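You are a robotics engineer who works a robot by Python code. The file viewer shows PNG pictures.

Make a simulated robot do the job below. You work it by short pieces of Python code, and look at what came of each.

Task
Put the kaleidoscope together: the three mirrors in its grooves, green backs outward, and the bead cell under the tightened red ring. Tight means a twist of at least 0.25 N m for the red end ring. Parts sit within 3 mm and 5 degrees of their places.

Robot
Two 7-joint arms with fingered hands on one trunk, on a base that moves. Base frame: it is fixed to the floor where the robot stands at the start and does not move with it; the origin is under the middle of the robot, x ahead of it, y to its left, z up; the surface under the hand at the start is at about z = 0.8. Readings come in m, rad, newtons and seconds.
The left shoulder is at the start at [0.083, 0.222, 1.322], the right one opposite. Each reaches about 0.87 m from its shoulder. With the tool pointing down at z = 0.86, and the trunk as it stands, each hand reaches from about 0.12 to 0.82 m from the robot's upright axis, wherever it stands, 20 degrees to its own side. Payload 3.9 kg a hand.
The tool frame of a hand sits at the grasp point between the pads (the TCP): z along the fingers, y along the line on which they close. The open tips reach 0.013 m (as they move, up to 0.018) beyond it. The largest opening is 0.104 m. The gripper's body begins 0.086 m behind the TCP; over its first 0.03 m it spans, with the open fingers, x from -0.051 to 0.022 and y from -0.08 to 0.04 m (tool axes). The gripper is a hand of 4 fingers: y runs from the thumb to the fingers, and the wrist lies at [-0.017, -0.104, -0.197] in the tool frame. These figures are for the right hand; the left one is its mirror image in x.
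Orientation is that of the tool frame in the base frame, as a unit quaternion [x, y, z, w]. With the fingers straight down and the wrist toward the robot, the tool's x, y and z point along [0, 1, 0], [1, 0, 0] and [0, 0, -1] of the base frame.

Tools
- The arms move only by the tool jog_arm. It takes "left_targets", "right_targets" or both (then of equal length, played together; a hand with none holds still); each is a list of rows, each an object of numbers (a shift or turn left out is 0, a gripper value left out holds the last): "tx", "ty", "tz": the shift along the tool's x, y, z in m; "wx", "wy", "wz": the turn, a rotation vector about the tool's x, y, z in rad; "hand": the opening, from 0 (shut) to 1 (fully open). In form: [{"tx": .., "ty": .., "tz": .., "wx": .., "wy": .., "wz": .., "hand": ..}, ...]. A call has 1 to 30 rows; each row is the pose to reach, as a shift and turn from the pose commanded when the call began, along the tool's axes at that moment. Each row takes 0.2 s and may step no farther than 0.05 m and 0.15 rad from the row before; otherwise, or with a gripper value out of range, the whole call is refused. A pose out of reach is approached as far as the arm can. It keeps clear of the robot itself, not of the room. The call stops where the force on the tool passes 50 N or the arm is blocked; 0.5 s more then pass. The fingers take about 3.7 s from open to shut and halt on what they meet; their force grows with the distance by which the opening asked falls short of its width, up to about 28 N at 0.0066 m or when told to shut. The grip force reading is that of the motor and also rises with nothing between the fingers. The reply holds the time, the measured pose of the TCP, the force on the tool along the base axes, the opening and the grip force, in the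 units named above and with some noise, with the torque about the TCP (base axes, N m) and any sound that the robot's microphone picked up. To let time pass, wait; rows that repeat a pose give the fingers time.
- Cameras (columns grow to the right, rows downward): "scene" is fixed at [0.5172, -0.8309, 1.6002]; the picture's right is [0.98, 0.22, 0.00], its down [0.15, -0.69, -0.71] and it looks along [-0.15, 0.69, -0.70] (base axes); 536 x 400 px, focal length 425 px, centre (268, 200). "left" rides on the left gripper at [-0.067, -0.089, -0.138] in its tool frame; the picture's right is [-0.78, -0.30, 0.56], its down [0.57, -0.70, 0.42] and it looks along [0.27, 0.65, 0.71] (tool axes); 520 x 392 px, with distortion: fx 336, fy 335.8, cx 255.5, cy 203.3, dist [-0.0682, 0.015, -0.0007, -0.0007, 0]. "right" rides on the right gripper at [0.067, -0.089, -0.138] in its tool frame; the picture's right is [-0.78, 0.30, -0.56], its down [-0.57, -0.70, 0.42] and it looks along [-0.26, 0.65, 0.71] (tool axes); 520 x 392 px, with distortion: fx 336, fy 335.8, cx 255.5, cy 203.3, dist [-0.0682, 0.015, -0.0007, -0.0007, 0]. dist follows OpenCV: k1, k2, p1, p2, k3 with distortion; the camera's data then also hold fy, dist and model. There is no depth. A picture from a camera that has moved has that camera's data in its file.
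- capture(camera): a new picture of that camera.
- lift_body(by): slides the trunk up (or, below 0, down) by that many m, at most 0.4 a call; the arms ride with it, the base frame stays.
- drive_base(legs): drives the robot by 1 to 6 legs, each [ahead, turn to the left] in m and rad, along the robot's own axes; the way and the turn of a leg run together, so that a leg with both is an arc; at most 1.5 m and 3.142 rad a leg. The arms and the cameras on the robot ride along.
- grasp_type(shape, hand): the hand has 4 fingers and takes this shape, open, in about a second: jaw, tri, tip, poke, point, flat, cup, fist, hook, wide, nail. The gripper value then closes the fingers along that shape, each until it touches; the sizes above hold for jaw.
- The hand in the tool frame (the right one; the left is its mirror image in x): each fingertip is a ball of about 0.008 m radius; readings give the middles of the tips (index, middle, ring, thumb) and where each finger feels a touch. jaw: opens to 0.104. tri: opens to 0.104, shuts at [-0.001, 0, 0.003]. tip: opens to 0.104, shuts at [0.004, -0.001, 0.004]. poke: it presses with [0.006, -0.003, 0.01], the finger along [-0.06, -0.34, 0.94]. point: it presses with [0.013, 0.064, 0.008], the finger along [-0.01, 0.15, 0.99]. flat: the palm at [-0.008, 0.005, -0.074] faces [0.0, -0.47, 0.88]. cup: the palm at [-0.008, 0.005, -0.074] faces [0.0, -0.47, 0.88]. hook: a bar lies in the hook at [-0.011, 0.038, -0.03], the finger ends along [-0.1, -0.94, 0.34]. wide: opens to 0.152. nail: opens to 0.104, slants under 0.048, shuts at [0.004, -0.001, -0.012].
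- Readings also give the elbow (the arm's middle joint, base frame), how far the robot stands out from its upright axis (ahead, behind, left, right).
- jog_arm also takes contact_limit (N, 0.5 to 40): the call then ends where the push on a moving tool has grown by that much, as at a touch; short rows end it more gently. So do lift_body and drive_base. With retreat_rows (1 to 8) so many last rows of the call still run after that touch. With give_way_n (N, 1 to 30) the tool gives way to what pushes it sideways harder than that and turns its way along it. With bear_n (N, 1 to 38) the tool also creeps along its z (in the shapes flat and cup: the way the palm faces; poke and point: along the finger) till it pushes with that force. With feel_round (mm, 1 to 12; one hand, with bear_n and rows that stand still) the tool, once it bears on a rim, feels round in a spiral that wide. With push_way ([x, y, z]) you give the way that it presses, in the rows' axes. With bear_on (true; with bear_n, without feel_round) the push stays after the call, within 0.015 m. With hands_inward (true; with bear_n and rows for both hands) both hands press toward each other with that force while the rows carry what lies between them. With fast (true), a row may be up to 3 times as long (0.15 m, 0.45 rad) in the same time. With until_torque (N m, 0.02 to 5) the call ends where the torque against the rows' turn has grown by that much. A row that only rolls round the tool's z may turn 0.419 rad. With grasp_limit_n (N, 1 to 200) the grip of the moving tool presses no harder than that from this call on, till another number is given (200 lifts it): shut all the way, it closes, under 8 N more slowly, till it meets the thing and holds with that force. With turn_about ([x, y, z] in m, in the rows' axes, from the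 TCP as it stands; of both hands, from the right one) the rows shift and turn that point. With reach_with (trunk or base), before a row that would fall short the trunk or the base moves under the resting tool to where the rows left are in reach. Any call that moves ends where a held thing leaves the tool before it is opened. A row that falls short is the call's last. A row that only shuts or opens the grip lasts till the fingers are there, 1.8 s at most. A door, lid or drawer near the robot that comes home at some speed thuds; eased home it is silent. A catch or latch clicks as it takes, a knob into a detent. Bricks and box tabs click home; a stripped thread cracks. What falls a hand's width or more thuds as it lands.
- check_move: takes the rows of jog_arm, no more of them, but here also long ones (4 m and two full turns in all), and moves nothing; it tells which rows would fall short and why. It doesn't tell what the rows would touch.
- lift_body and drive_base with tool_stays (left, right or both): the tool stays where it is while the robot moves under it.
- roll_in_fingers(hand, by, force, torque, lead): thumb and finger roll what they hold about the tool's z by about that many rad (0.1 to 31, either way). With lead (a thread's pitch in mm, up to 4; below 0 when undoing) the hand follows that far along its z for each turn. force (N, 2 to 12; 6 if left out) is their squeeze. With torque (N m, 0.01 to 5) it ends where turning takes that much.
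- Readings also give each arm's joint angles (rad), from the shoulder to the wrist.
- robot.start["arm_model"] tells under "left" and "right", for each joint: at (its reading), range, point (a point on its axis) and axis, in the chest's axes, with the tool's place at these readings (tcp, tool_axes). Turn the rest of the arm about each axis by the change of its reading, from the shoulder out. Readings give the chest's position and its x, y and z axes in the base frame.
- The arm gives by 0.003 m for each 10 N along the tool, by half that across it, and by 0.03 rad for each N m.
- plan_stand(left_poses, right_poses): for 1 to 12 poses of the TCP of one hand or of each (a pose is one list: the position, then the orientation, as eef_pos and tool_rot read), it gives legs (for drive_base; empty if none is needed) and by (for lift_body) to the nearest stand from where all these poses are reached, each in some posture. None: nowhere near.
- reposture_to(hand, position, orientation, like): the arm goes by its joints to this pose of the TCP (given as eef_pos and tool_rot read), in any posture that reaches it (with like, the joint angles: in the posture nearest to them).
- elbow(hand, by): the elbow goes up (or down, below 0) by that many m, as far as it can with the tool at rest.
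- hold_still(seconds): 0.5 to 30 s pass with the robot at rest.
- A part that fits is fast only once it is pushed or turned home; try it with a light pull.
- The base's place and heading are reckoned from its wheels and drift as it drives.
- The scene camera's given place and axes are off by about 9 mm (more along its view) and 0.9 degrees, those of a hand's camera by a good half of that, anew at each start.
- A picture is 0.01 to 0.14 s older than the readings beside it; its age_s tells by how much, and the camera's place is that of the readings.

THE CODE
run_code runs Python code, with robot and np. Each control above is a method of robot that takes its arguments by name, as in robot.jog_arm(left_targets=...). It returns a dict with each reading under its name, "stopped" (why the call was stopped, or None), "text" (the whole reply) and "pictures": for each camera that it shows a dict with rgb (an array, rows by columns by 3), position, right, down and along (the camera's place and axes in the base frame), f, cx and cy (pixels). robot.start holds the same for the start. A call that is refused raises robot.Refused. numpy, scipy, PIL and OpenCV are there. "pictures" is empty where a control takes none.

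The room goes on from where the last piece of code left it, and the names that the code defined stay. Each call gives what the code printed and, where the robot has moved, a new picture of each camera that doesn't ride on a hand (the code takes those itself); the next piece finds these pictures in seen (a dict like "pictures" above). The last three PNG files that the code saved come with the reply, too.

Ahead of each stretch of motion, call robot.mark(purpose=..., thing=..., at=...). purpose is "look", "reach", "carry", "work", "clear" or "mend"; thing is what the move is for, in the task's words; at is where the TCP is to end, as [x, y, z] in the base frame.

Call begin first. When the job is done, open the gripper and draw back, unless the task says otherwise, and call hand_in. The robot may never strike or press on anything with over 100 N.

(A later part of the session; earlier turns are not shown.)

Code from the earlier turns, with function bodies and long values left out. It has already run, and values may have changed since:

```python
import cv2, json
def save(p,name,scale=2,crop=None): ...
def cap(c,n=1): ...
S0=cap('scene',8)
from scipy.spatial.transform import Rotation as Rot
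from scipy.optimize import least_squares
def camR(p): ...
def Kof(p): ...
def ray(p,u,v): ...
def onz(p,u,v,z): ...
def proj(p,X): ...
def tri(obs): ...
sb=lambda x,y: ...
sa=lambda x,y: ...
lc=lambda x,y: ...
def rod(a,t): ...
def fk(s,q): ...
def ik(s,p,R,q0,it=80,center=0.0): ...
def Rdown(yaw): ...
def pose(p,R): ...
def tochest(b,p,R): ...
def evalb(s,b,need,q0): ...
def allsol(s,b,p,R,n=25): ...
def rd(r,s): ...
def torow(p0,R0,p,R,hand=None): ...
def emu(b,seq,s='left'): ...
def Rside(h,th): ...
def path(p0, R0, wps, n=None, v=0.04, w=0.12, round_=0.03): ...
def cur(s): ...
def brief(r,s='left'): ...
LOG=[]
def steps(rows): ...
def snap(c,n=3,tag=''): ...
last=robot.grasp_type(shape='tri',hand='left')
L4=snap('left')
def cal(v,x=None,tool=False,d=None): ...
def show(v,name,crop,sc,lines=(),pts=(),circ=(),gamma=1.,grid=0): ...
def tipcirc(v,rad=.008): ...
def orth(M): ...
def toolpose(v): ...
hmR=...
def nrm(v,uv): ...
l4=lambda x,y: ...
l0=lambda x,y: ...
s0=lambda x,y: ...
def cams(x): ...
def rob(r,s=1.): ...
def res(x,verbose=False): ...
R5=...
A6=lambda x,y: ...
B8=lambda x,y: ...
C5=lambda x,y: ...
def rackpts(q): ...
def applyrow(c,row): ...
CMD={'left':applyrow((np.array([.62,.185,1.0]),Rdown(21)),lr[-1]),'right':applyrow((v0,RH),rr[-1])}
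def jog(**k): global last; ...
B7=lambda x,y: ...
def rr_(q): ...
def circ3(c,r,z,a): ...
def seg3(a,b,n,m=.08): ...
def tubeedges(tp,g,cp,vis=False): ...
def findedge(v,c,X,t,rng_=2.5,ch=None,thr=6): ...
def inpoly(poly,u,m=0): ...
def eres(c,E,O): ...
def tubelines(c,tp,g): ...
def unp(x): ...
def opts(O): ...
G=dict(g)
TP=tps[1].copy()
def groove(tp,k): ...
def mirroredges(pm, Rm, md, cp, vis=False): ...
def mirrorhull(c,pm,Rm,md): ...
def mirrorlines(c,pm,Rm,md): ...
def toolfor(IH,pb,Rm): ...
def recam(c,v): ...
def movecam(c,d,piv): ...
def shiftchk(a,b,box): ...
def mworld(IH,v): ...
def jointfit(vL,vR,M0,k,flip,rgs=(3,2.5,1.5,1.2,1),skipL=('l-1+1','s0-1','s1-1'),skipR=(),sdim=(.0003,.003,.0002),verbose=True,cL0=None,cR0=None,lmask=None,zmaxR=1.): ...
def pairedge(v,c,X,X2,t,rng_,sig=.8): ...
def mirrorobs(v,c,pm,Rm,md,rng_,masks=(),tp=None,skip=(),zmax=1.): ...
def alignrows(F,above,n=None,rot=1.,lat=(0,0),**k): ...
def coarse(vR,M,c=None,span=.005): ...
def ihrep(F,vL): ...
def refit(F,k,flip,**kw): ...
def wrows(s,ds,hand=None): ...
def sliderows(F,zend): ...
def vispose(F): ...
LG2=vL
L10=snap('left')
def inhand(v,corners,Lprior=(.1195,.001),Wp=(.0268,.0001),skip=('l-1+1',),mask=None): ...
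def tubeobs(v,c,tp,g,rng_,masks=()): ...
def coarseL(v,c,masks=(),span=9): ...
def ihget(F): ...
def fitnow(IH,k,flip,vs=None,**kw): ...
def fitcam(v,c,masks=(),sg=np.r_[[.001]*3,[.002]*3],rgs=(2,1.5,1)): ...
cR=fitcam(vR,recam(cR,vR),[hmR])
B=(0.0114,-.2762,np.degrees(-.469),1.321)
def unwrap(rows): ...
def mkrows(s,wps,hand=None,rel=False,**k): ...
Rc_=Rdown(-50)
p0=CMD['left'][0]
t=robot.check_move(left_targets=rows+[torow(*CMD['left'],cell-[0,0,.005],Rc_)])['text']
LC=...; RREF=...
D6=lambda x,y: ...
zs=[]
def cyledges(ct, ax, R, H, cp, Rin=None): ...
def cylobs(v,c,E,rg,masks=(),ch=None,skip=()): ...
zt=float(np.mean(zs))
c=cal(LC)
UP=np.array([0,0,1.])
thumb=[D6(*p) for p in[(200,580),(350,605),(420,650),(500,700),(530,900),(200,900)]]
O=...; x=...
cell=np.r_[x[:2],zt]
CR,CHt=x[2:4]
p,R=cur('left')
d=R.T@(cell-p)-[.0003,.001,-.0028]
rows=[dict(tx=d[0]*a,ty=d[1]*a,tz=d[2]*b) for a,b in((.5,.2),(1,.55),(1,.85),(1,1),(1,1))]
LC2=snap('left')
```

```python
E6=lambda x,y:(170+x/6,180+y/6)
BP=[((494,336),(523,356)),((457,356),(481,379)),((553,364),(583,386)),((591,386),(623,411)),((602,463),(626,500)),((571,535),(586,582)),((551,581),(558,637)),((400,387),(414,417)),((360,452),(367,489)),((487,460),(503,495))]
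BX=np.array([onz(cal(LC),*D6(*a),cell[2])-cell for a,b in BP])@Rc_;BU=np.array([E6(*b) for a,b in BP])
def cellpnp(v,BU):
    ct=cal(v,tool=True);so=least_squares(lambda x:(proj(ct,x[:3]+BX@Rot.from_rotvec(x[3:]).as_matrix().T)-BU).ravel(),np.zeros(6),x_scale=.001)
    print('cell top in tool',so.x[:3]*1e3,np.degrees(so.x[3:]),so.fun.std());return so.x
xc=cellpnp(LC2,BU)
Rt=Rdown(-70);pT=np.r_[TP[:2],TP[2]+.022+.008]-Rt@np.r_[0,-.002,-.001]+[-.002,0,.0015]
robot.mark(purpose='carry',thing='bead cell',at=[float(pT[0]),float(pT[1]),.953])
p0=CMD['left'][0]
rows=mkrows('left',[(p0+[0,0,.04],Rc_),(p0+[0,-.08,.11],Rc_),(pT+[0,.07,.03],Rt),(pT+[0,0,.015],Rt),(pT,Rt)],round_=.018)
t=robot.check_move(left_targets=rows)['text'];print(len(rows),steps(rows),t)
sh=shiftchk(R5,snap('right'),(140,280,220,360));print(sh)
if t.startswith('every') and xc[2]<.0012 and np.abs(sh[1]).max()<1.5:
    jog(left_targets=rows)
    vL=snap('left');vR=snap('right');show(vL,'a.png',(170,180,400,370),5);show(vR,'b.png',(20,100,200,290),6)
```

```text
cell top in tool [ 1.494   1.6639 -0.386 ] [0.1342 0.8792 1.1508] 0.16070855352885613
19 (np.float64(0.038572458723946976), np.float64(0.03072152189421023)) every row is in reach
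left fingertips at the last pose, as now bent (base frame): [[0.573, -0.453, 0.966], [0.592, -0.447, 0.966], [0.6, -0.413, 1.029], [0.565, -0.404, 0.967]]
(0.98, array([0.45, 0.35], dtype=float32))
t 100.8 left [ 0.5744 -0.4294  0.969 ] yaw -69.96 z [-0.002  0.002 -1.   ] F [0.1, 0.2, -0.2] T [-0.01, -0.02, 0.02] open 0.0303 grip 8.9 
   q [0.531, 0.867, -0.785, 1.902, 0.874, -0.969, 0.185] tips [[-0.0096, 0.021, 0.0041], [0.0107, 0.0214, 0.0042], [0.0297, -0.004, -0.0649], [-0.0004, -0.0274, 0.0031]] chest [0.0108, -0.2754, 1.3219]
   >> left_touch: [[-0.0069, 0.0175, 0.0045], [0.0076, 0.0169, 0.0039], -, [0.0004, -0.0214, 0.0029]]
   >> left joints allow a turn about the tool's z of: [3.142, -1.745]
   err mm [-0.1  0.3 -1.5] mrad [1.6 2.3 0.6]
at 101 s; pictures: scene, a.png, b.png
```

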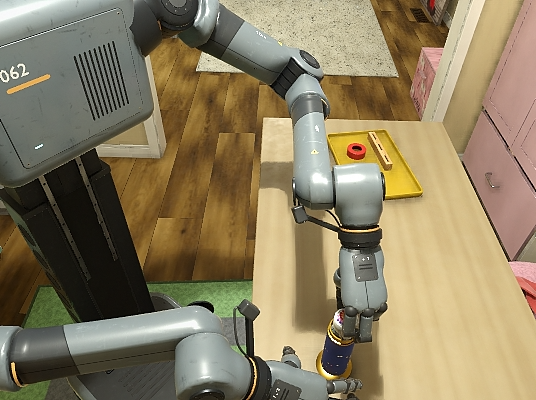

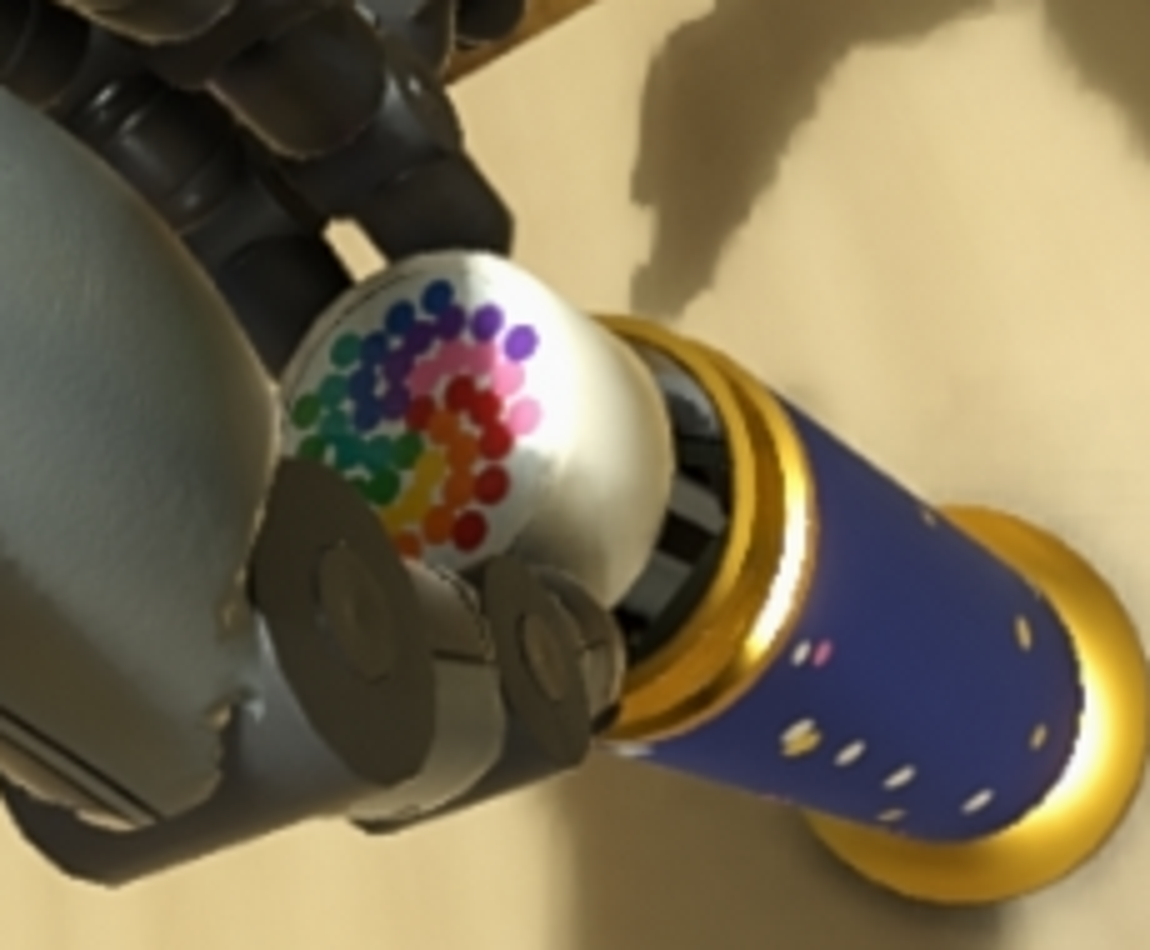

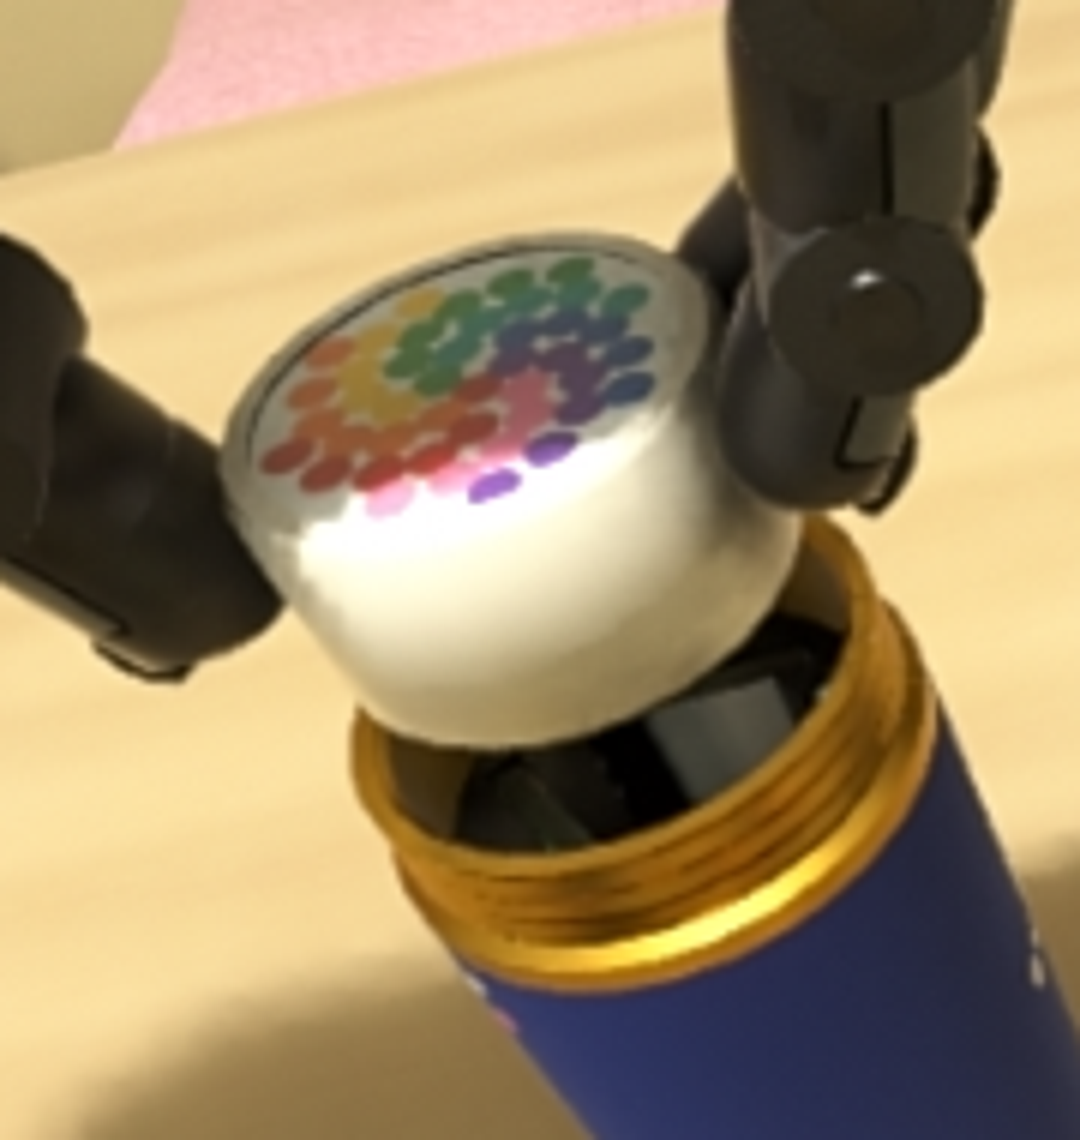

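```python
def cylhull(c,ct,ax,R,H):
    e1=np.cross(ax,[1,0,0.]);e1/=np.linalg.norm(e1);e2=np.cross(ax,e1);t=np.linspace(0,6.28,40)[:,None];X=ct+R*(np.cos(t)*e1+np.sin(t)*e2)
    return cv2.convexHull(proj(c,np.r_[X,X-ax*H]).astype(np.float32))[:,0]
def cylfit(vs,c0,ct0,R0,H0,masks,Rin=None,rgs=(3,2.5,1.5,1.2,1),skip=(('tn',),('tn',)),ch=None,ax0=(0,0),sdim=.0003):
    piv=TP[:3];sg=np.r_[[.005]*3,.05,.05,[sdim]*3,[.002]*3,[.004]*3,[.0007]*3,[.002]*3];x=np.zeros(20)
    def un(x):
        ax=np.r_[x[3:5]+ax0,1];return (ct0+x[:3],ax/np.linalg.norm(ax),R0+x[5],H0+x[6]),(Rin+x[7] if Rin else None),[movecam(c0[0],x[8:14],piv),movecam(c0[1],x[14:20],piv)]
    for rg in rgs:
        M,ri,cs=un(x)
        OT=[tubeobs(v,c,TP,G,min(rg,2),list(m)+[cylhull(c,*M)]) for v,c,m in zip(vs,cs,masks)]
        OM=[cylobs(v,c,cyledges(*M,c['position'],ri),rg,m,ch,sk) for v,c,m,sk in zip(vs,cs,masks,skip)]
        def f(x):
            M,ri,cs=un(x);r=[x/sg]
            for c,ot,om in zip(cs,OT,OM): r+=[rob(eres(c,tubeedges(TP,G,c['position']),ot)/.4,1.),rob(eres(c,cyledges(*M,c['position'],ri),om)/.4,1.+rg)]
            return np.concatenate(r)
        so=least_squares(f,x,x_scale=sg,max_nfev=10);x=so.x
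    M,ri,cs=un(x);b=M[0]-M[1]*M[3]-TP[:3]
    print('bottom off rim centre mm',(b*1e3).round(2),'tilt deg',np.degrees(M[1][:2]).round(2),'R,H',round(M[2]*1e3,2),round(M[3]*1e3,2),ri,'\n sd',(1e3*np.sqrt(np.diag(np.linalg.inv(so.jac.T@so.jac)))[:8]).round(2),'cams',(x[8:]*1e3).round(1))
    for v,c,ot,om,nm in zip(vs,cs,OT,OM,('a.png','b.png')):
        u=proj(c,piv+[0,0,.012])[0].astype(int)
        show(v,nm,(max(0,u[0]-90),u[1]-85,u[0]+90,u[1]+85),6,lines=tubelines(c,TP,G)+[proj(c,X) for X,t in cyledges(*M,c['position'],ri).values()],pts=np.r_[opts(ot),opts(om)],gamma=.75)
    return dict(M=M,b=b,cs=cs,v=vs[0],vR=vs[1])
L5_=lambda x,y:(170+x/5,180+y/5);R6_=lambda x,y:(20+x/6,100+y/6)
mL=[[L5_(*p) for p in[(0,60),(280,370),(285,450),(370,480),(420,560),(520,545),(600,590),(635,660),(600,780),(300,900),(0,900)]]]
mR=[[R6_(*p) for p in[(0,220),(100,340),(215,440),(225,520),(285,605),(190,700),(0,620)]],[R6_(*p) for p in[(720,0),(1030,0),(1000,300),(900,520),(800,520),(715,460),(715,320),(670,250)]],hmR]
cR=fitcam(RREF,recam(cR,RREF),[hmR])
cL=movecam(cal(vL),np.r_[.0015,0,-.001,0,0,0],TP[:3])
X,e=tri([(cL,*L5_(420,413)),(cR,*R6_(482,388))]);cL=coarseL(vL,cL,mL+[cylhull(cL,X,UP,.021,.022)])
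X,e=tri([(cL,*L5_(420,413)),(cR,*R6_(482,388))]);X=X-cur('left')[1]@BX[-1];print(X-TP[:3],e)
FC=cylfit([vL,vR],[cL,cR],X,.02,.022,[mL,mR])
```

```text
cam moved [-0.19 -0.08  0.18  0.04 -0.29  0.  ]
coarseL [41.1  1.  -0.5]
[ 0.0008 -0.0013  0.0314] [np.float64(0.00017250642537710865), np.float64(0.00017250642537726933)]
bottom off rim centre mm [ 0.94 -0.22 10.29] tilt deg [-0.34 -0.9 ] R,H 19.54 21.25 None 
 sd [0.18 0.11 0.16 7.45 6.51 0.09 0.18 0.3 ] cams [ 0.1  0.3  0.4 -1.7  1.6  0.  -0.  -0.  -0.   0.6  0.2 -0. ]
at 101 s; pictures: a.png, b.png
```

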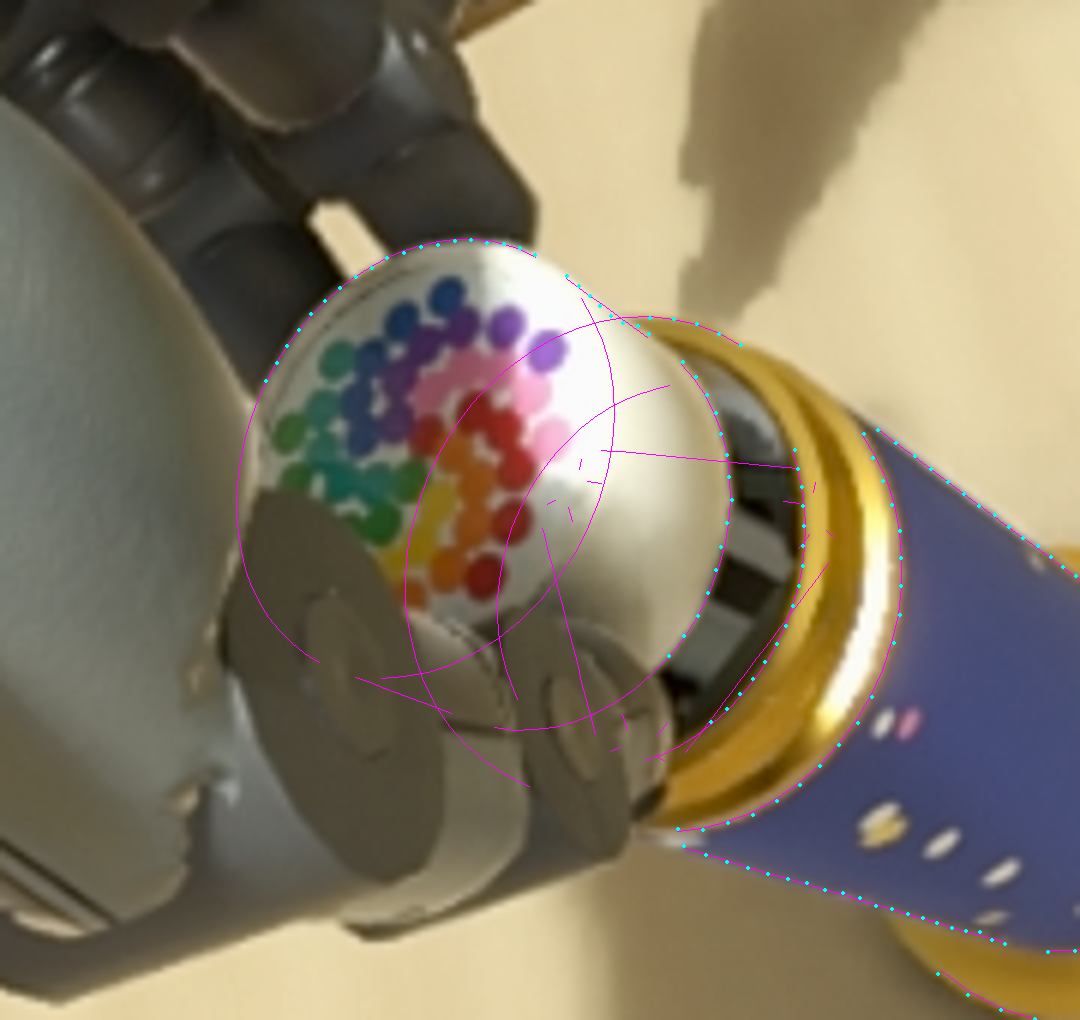

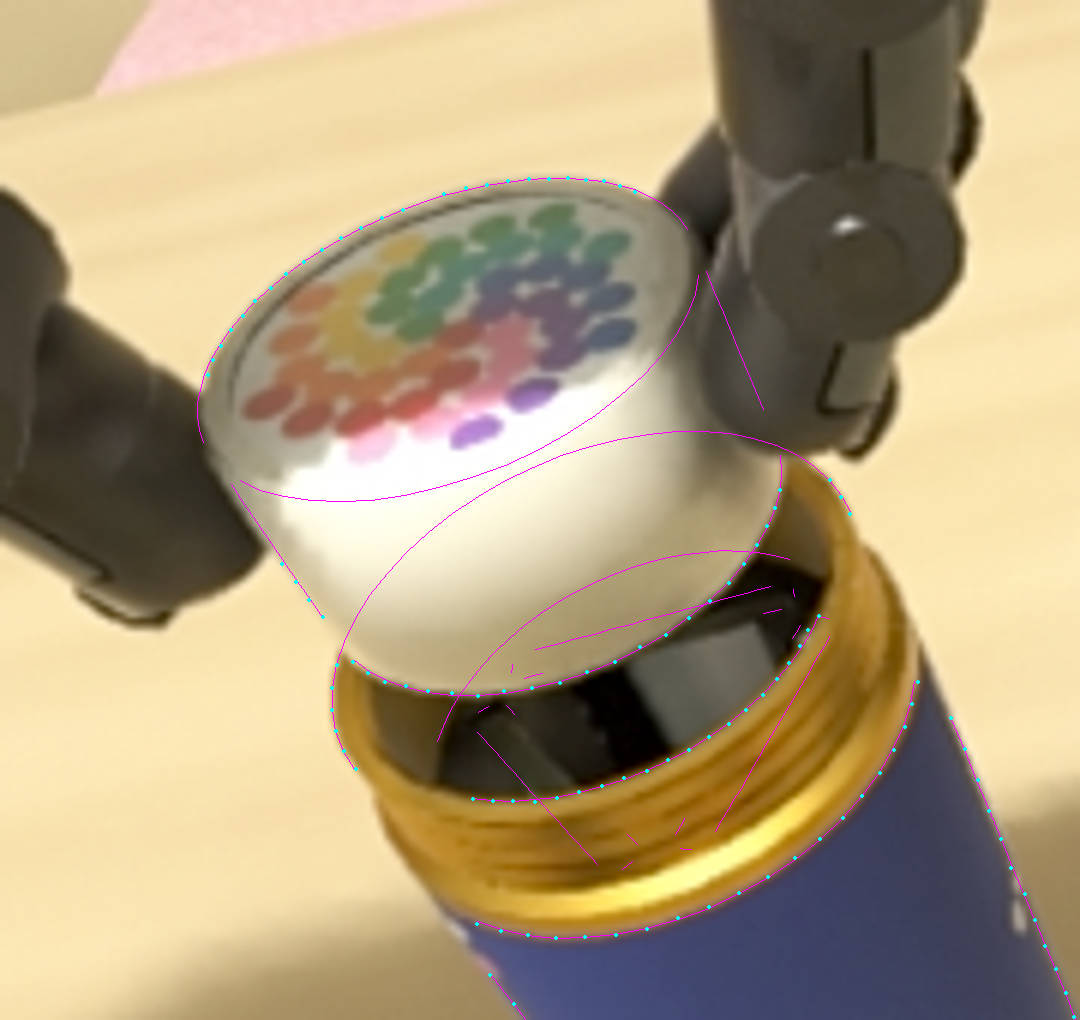

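```python
lat=np.r_[-FC['b'][:2],0]
jog(left_targets=wrows('left',[lat+[0,0,-z] for z in (.004,.008,.011,.014,.018)]),contact_limit=2.0)
vL=snap('left');vR=snap('right');show(vL,'a.png',(170,180,400,370),5);show(vR,'b.png',(20,120,200,310),6,lines=tubelines(cR,TP,G)[:4])
```

```text
t 102.6 left [ 0.5731 -0.4293  0.9544] yaw -69.96 z [ 0.  0. -1.] F [0.0, 0.1, 1.2] T [0.0, 0.01, -0.04] open 0.0306 grip 9.1 
   q [0.517, 0.852, -0.801, 1.874, 0.853, -0.939, 0.175] tips [[-0.0096, 0.021, 0.0041], [0.0103, 0.0208, 0.0041], [0.0297, -0.004, -0.0649], [0.0005, -0.0267, 0.0031]] chest [0.0105, -0.2753, 1.3218]
   >> left_touch: [[-0.0075, 0.0162, 0.0044], [0.0082, 0.0172, 0.0048], -, [0.0011, -0.0209, 0.0029]]
   >> left joints allow a turn about the tool's z of: [3.142, -1.571]
   >> stopped in row 5 (left hand): the force on the tool changed by as much as was asked; the commanded pose now lies on the row's line, as far along as the tool got
   err mm [0. 0. 0.] mrad [0. 0. 0.]
at 103 s; pictures: scene, a.png, b.png
```

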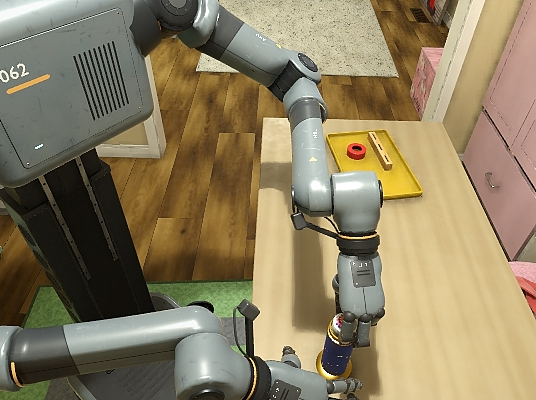

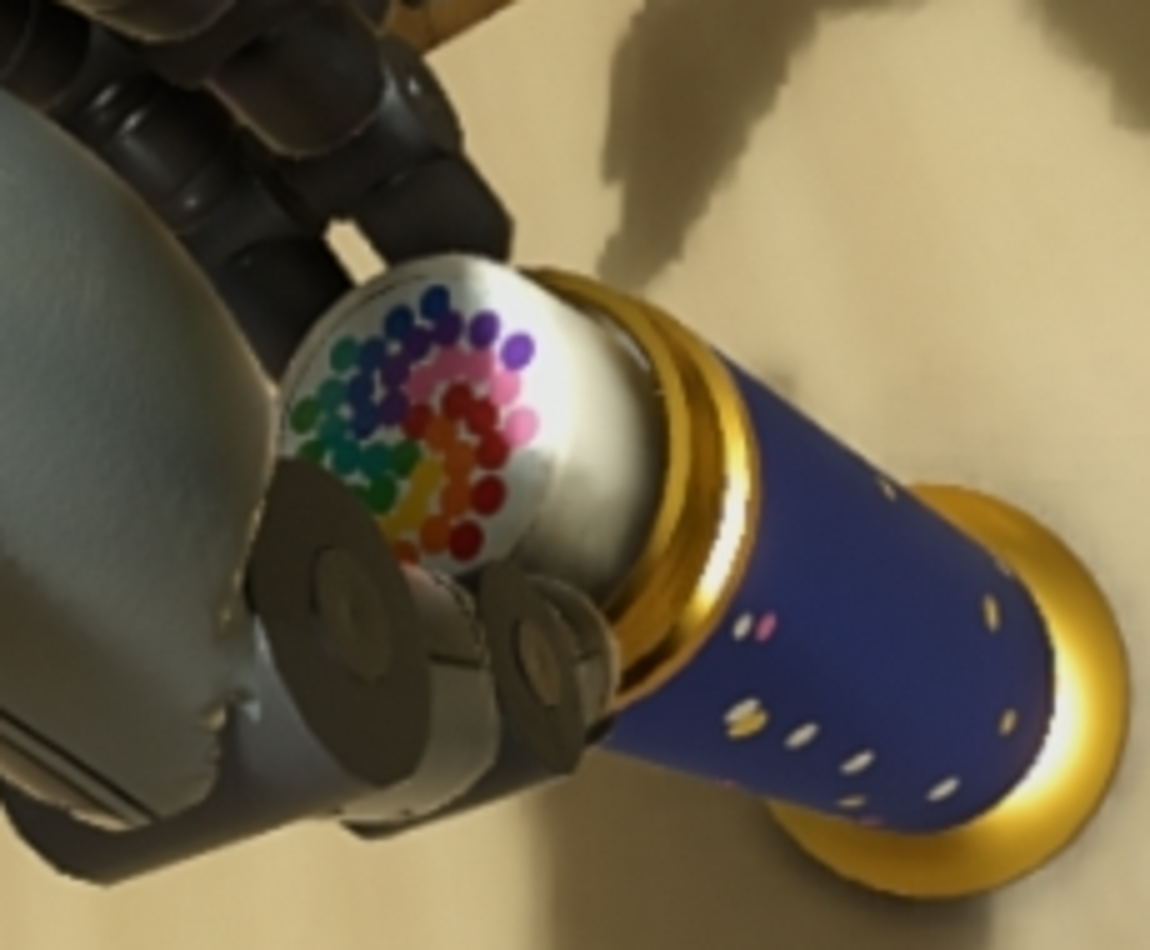

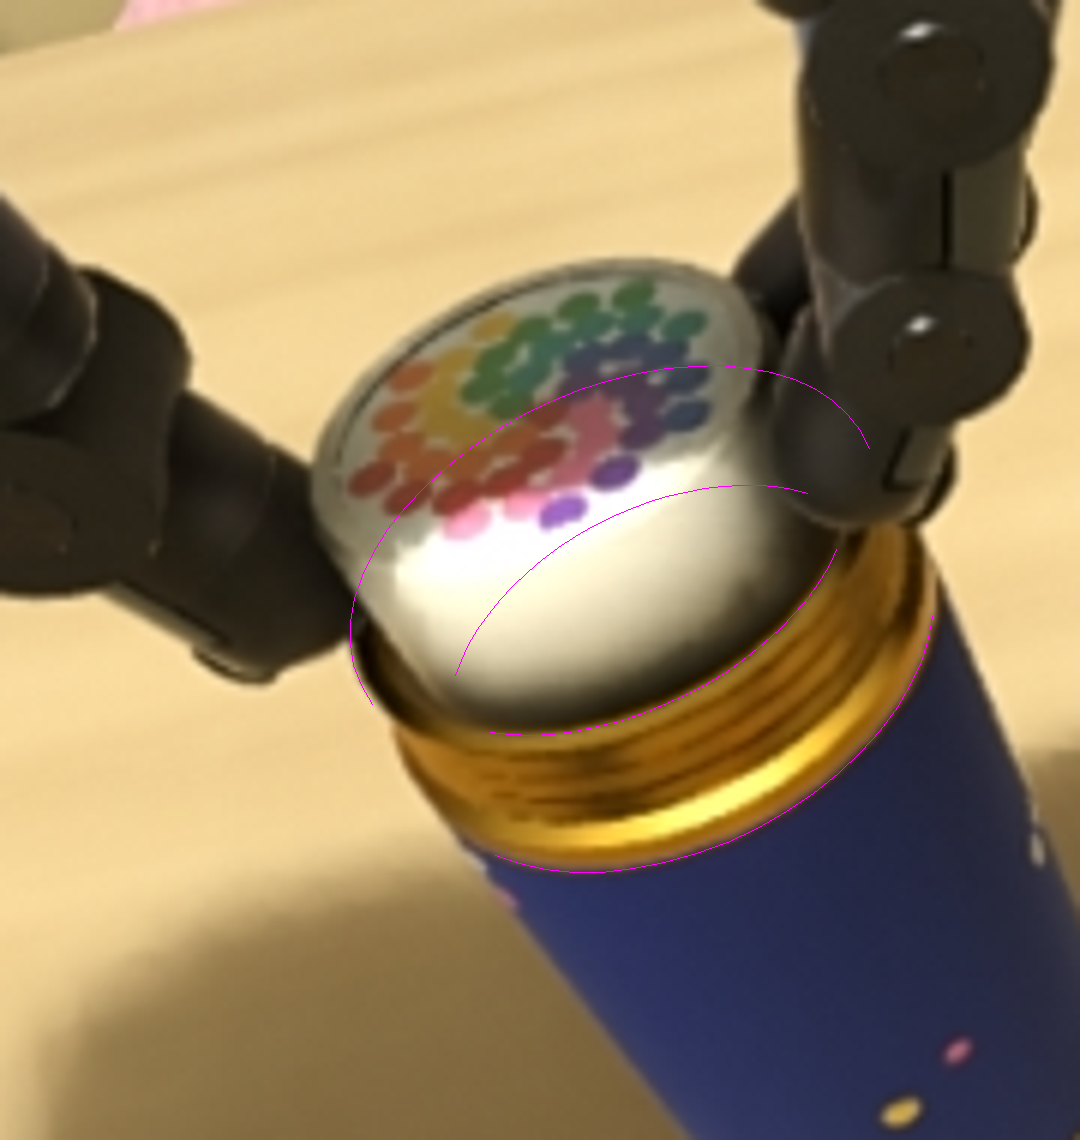

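```python
cL=movecam(cal(vL),np.r_[.0015,0,-.001,0,0,0],TP[:3]);hull=cylhull(cL,TP[:3]+[0,0,.016],UP,.0205,.016)
cL=fitcam(vL,coarseL(vL,cL,mL+[hull]),mL+[hull],sg=np.r_[[.002]*3,[.004]*3])
X,e=tri([(cL,*L5_(417,421)),(cR,20+541/6,120+417/6)]);X=X-cur('left')[1]@BX[-1]-TP[:3];print('cell top over rim',X,e)
if X[2]<.019 and np.hypot(*X[:2])<.003:
    p,R=cur('left');robot.mark(purpose='clear',thing='bead cell',at=[float(p[0]),float(p[1])+.02,1.0])
    jog(left_targets=wrows('left',[[0,0,0],[0,0,.001],[0,0,.002],[0,0,.005],[0,.002,.018],[0,.01,.035],[0,.02,.045]],hand=.7))
    vL=snap('left');vR=snap('right');show(vL,'a.png',(220,180,450,370),5);show(vR,'b.png',(50,140,200,290),7,lines=tubelines(cR,TP,G)[:2]+[proj(cR,X) for X,t in cyledges(TP[:3]+[0,0,.0078],UP,.0196,.0078,cR['position']).values()])
```

```text
coarseL [38.4  2.  -1. ]
cam moved [ 0.64  0.04 -0.82  0.02  3.29  0.  ]
cell top over rim [0.0006 0.0002 0.0164] [np.float64(0.0001814973870676788), np.float64(0.0001814973870677065)]
t 106.1 left [ 0.5731 -0.4099  1.0004] yaw -69.96 z [ 0.  0. -1.] F [-0.3, -0.9, 0.6] T [-0.01, -0.03, 0.0] open 0.0752 grip 0.1 
   q [0.517, 0.946, -0.724, 1.988, 0.939, -1.009, 0.185] tips [[-0.0111, 0.0447, 0.0041], [0.0106, 0.0434, 0.0037], [0.0297, -0.0067, -0.0545], [-0.0005, -0.0444, 0.0026]] chest [0.0108, -0.2753, 1.3218]
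   >> left joints allow a turn about the tool's z of: [3.316, -1.745]
   err mm [ 0.  -0.6  1. ] mrad [0. 0. 0.]
at 106 s; pictures: scene, a.png, b.png
```

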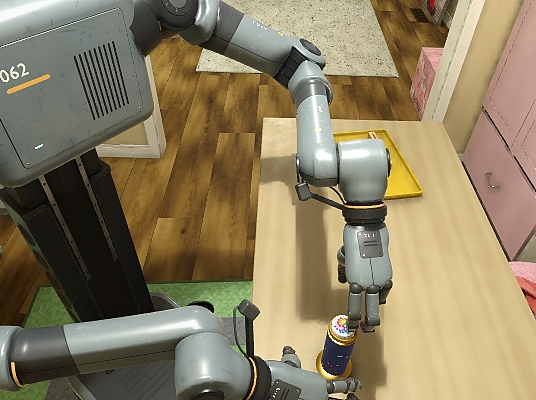

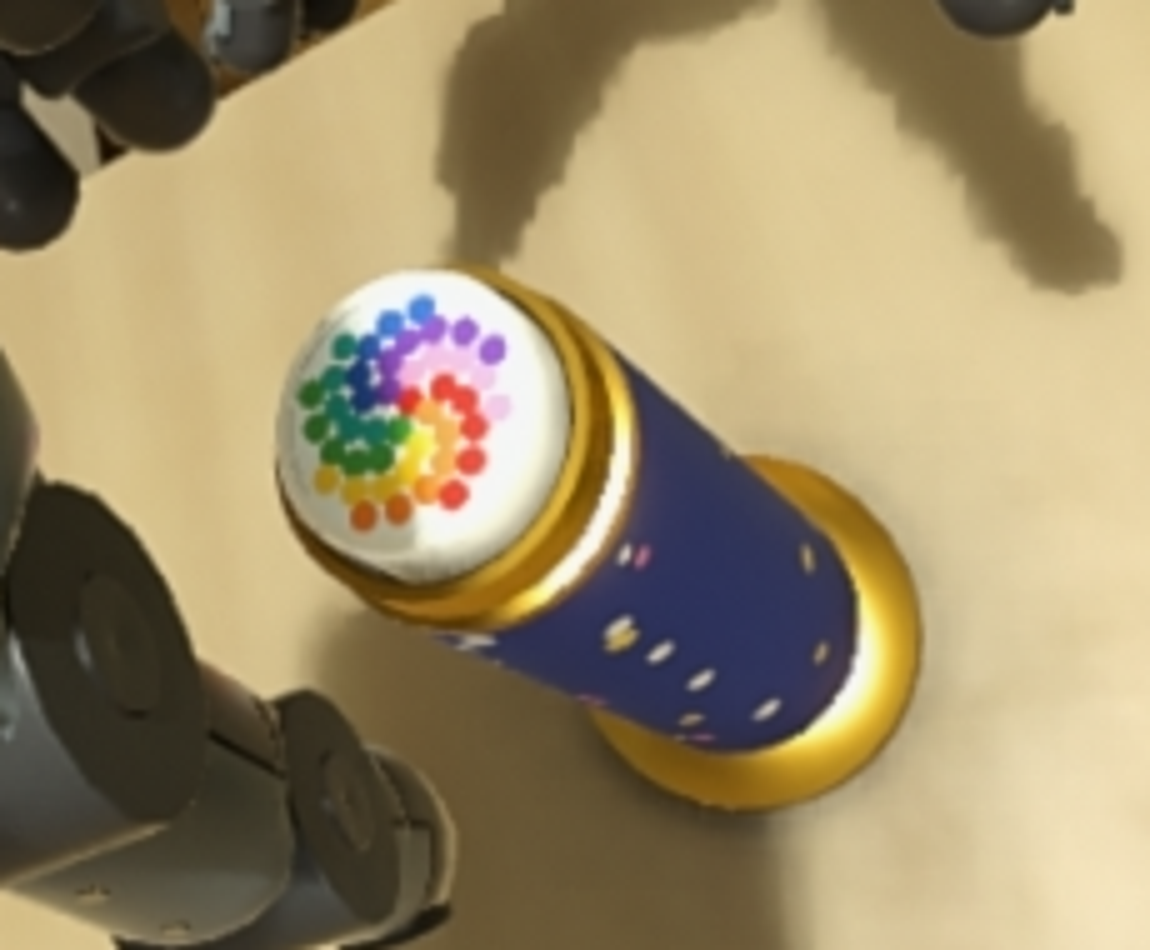

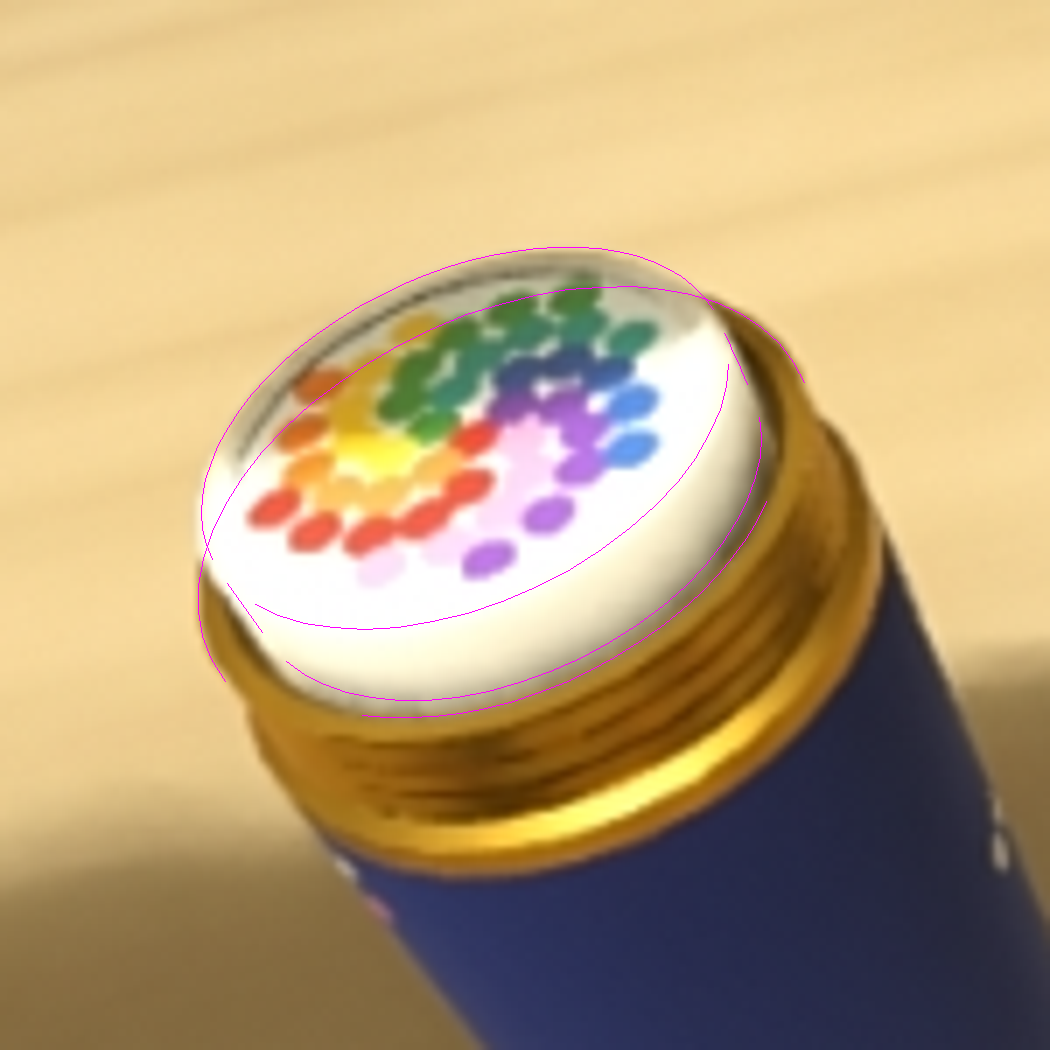

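```python
RCELL=vR
ring=np.array([.5636,.2377,.824]);Rr=Rdown(-55)
# tube's place as the right hand itself sees it
pr,Rr_=cur('right');ct=cal(vR,tool=True);Rv=camR(cR)@camR(ct).T;pv=cR['position']-Rv@ct['position']
prs=np.mean([rd(r,'right')[0] for r in LOG[-8:]],0);print('right tcp by vision',pv,'by readings',prs,'cmd',CMD['right'][0])
RHo=Rside(70,15);fwd=np.array([np.cos(np.radians(70)),np.sin(np.radians(70)),0])
hold=np.r_[TP[:2],.875]-.001*fwd+(prs-pv)*[1,1,0]
robot.mark(purpose='reach',thing='red end ring (the right hand: the tube)',at=[.5636,.2377,.82])
p0=CMD['left'][0]
lr=mkrows('left',[(p0+[0,.06,.01],Rdown(-68)),(ring+[0,-.04,.085],Rr),(ring+[0,0,.045],Rr)],round_=.025,hand=.76)
rr=mkrows('right',[(hold-.03*fwd+[0,0,.008],Rside(70,20)),(hold,RHo)],n=len(lr),hand=.85,round_=.015)
t=robot.check_move(left_targets=lr,right_targets=rr)['text'];print(len(lr),steps(lr),steps(rr),t)
q,e,m=ik('right',*tochest(B,hold,RHo),last['right_joint angles']);Rz=rod([0,0,1],np.radians(B[2]));print(q,e,m,'\n',fk('right',q)[2]@Rz.T+[B[0],B[1],B[3]])
```

```text
right tcp by vision [ 0.5473 -0.5011  0.9219] by readings [ 0.5471 -0.5017  0.9215] cmd [ 0.5467 -0.5019  0.9234]
19 (np.float64(0.038713506816732565), np.float64(0.01837234137575505)) (np.float64(0.009577631193187264), np.float64(0.03339921501079573)) every row is in reach
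left fingertips at the last pose, as now bent (base frame): [[0.58, 0.195, 0.866], [0.598, 0.208, 0.866], [0.585, 0.261, 0.925], [0.538, 0.275, 0.868]]
right fingertips at the last pose, as now bent (base frame): [[0.632, -0.443, 0.884], [0.631, -0.448, 0.862], [0.627, -0.458, 0.84], [0.518, -0.407, 0.873]]
[ 0.8465  0.3985 -1.6233  1.136   1.2653  0.4542  1.2546] 5.2793821172259146e-05 0.7999590178053108 
 [[ 0.0043 -0.4446  1.3171]
 [-0.0124 -0.5117  1.3237]
 [ 0.0339 -0.5633  1.2716]
 [ 0.1554 -0.6598  1.1383]
 [ 0.2333 -0.6339  1.0604]
 [ 0.4106 -0.5761  0.9097]
 [ 0.4562 -0.5476  0.8983]]
at 106 s; pictures: scene
```

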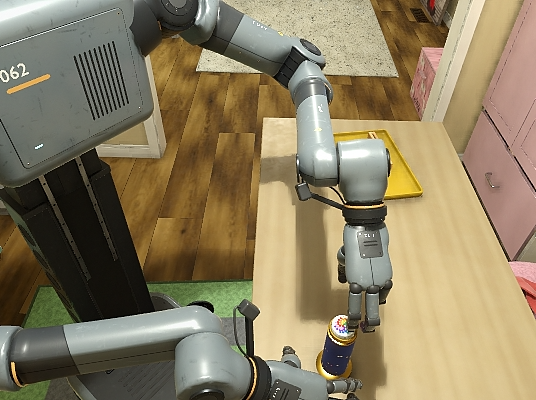

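```python
Sx=snap('scene');cS=cal(Sx);Bo=np.array([B[0],B[1],B[3]])
_,_,pts,ax=fk('right',last['right_joint angles']);pts=pts@Rz.T+Bo;ax=ax@Rz.T
ls=[proj(cS,np.array([pts[i]-.1*ax[i],pts[i]+.1*ax[i]])) for i in(4,5,6)]
show(Sx,'a.png',(100,270,380,400),5,lines=ls,circ=[(proj(cS,pts[5])[0],425*r/((pts[5]-cS['position'])@cS['along'])) for r in(.06,.09)],pts=proj(cS,np.array([pts[5]+.1*ax[5]])))
print('now',pts[5],ax[5])
RHo=Rside(70,21);hold=np.r_[TP[:2],.878]-.001*fwd+(prs-pv)*[1,1,0]
q,e,m=ik('right',*tochest(B,hold,RHo),last['right_joint angles']);_,_,pts,ax=fk('right',q);print(q,(pts@Rz.T+Bo)[5:],(ax@Rz.T)[5])
```

```text
now [ 0.398  -0.6003  1.0529] [ 0.4073 -0.9109  0.0663]
[ 0.7463  0.4394 -1.4009  1.2511  1.2488  0.2044  1.0435] [[ 0.4122 -0.5716  0.9329]
 [ 0.4573 -0.5445  0.9171]] [ 0.4206 -0.8619 -0.2832]
at 106 s; pictures: a.png
```

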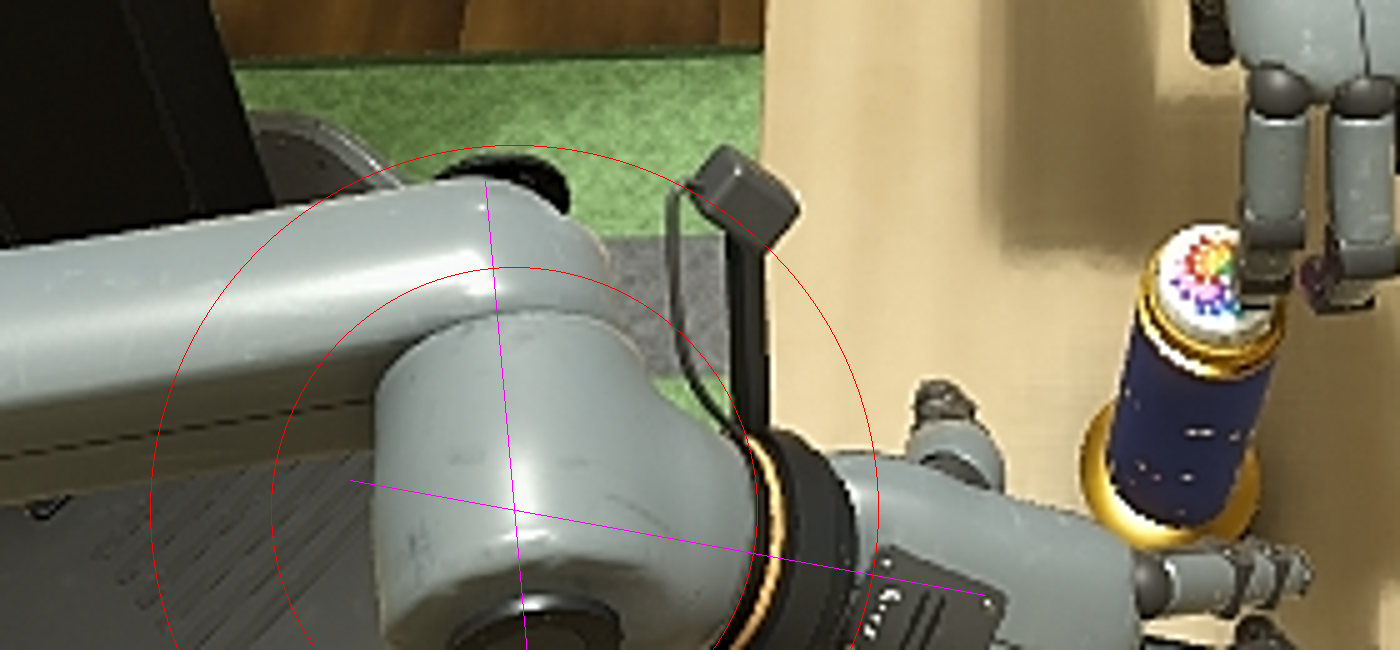

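```python
RHo=Rside(70,16);hold=np.r_[TP[:2],.876]-.001*fwd
rr=mkrows('right',[(hold-.03*fwd+[0,0,.008],Rside(70,21)),(hold,RHo)],n=len(lr),hand=.85,round_=.015)
sh=shiftchk(S0,L_:=snap('scene'),(335,180,425,205)),shiftchk(RCELL,snap('right'),(140,280,220,360));print(sh)
t=robot.check_move(left_targets=lr,right_targets=rr)['text']
if t.startswith('every') and np.abs(sh[1][1]).max()<1:
    jog(left_targets=lr,right_targets=rr)
    LR=snap('left');RH1=snap('right');show(LR,'a.png',(220,210,400,370),6);show(RH1,'b.png',(0,0,520,392),2,lines=tubelines(cal(RH1),TP,G)[:8],circ=tipcirc(RH1))
```

```text
Traceback (most recent call last):
  File "code70", line 4, in <module>
    sh=shiftchk(S0,L_:=snap('scene'),(335,180,425,205)),shiftchk(RCELL,snap('right'),(140,280,220,360));print(sh)
       ~~~~~~~~^^^^^^^^^^^^^^^^^^^^^^^^^^^^^^^^^^^^^^^^
  File "code32", line 10, in shiftchk
    w=np.eye(2,3,dtype=np.float32);cc,w=cv2.findTransformECC(f(a),f(b),w,cv2.MOTION_TRANSLATION,(3,100,1e-6),None,1);return round(cc,2),w[:,2].round(2)
                                        ~~~~~~~~~~~~~~~~~~~~^^^^^^^^^^^^^^^^^^^^^^^^^^^^^^^^^^^^^^^^^^^^^^^^^^^^^^^^
cv2.error: OpenCV(4.12.0) /io/opencv/modules/video/src/ecc.cpp:589: error: (-7:Iterations do not converge) The algorithm stopped before its convergence. The correlation is going to be minimized. Images may be uncorrelated or non-overlapped in function 'findTransformECC'
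at 106 s; pictures: none, as the robot has not moved
```

```python
sh=shiftchk(RCELL,snap('right'),(140,280,220,360));print(sh)
t=robot.check_move(left_targets=lr,right_targets=rr)['text'];print(t[:30])
if t.startswith('every') and np.abs(sh[1]).max()<1:
    jog(left_targets=lr,right_targets=rr)
    LR=snap('left');RH1=snap('right');show(LR,'a.png',(220,210,400,370),6);show(RH1,'b.png',(0,0,520,392),2,lines=tubelines(cal(RH1),TP,G)[:8],circ=tipcirc(RH1))
```

```text
(1.0, array([ 0., -0.], dtype=float32))
every row is in reach
left fin
t 110.3 left [0.5648 0.237  0.8713] yaw -55.20 z [ 0.003  0.003 -1.   ] F [0.2, -0.3, -0.1] T [-0.03, 0.01, -0.02] open 0.081 grip 0.0 
   q [-0.365, 1.152, 0.26, 0.934, 2.011, -1.178, -1.571] tips [[-0.0104, 0.0465, 0.0034], [0.0115, 0.047, 0.003], [0.0297, -0.0067, -0.0545], [0.0, -0.0483, 0.0029]] chest [0.0109, -0.2761, 1.3217]
   >> left joints allow a turn about the tool's z of: [0.349, -0.873]
   >> right joints allow a turn about the tool's z of: [0.175, -0.524]
   err mm [ 1.2 -0.7  2.3] mrad [ 3.1 -3.2 -3.4]
t 110.3 right [ 0.5736 -0.4266  0.8744] yaw -20.01 z [ 0.328  0.902 -0.281] F [-0.2, 0.4, -0.3] T [0.01, 0.02, 0.0] open 0.0871 grip 0.0 
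   q [0.833, 0.396, -1.604, 1.14, 1.265, 0.426, 1.222] tips [[0.0114, 0.0509, 0.0042], [-0.0109, 0.0517, 0.0041], [-0.034, 0.052, 0.0005], [0.0004, -0.053, 0.0031]] chest [0.0109, -0.2761, 1.3217]
   >> left joints allow a turn about the tool's z of: [0.349, -0.873]
   >> right joints allow a turn about the tool's z of: [0.175, -0.524]
   err mm [-1.8  2.1 -1.6] mrad [-5.5  2.6 -0.2]
at 110 s; pictures: scene, a.png, b.png
```

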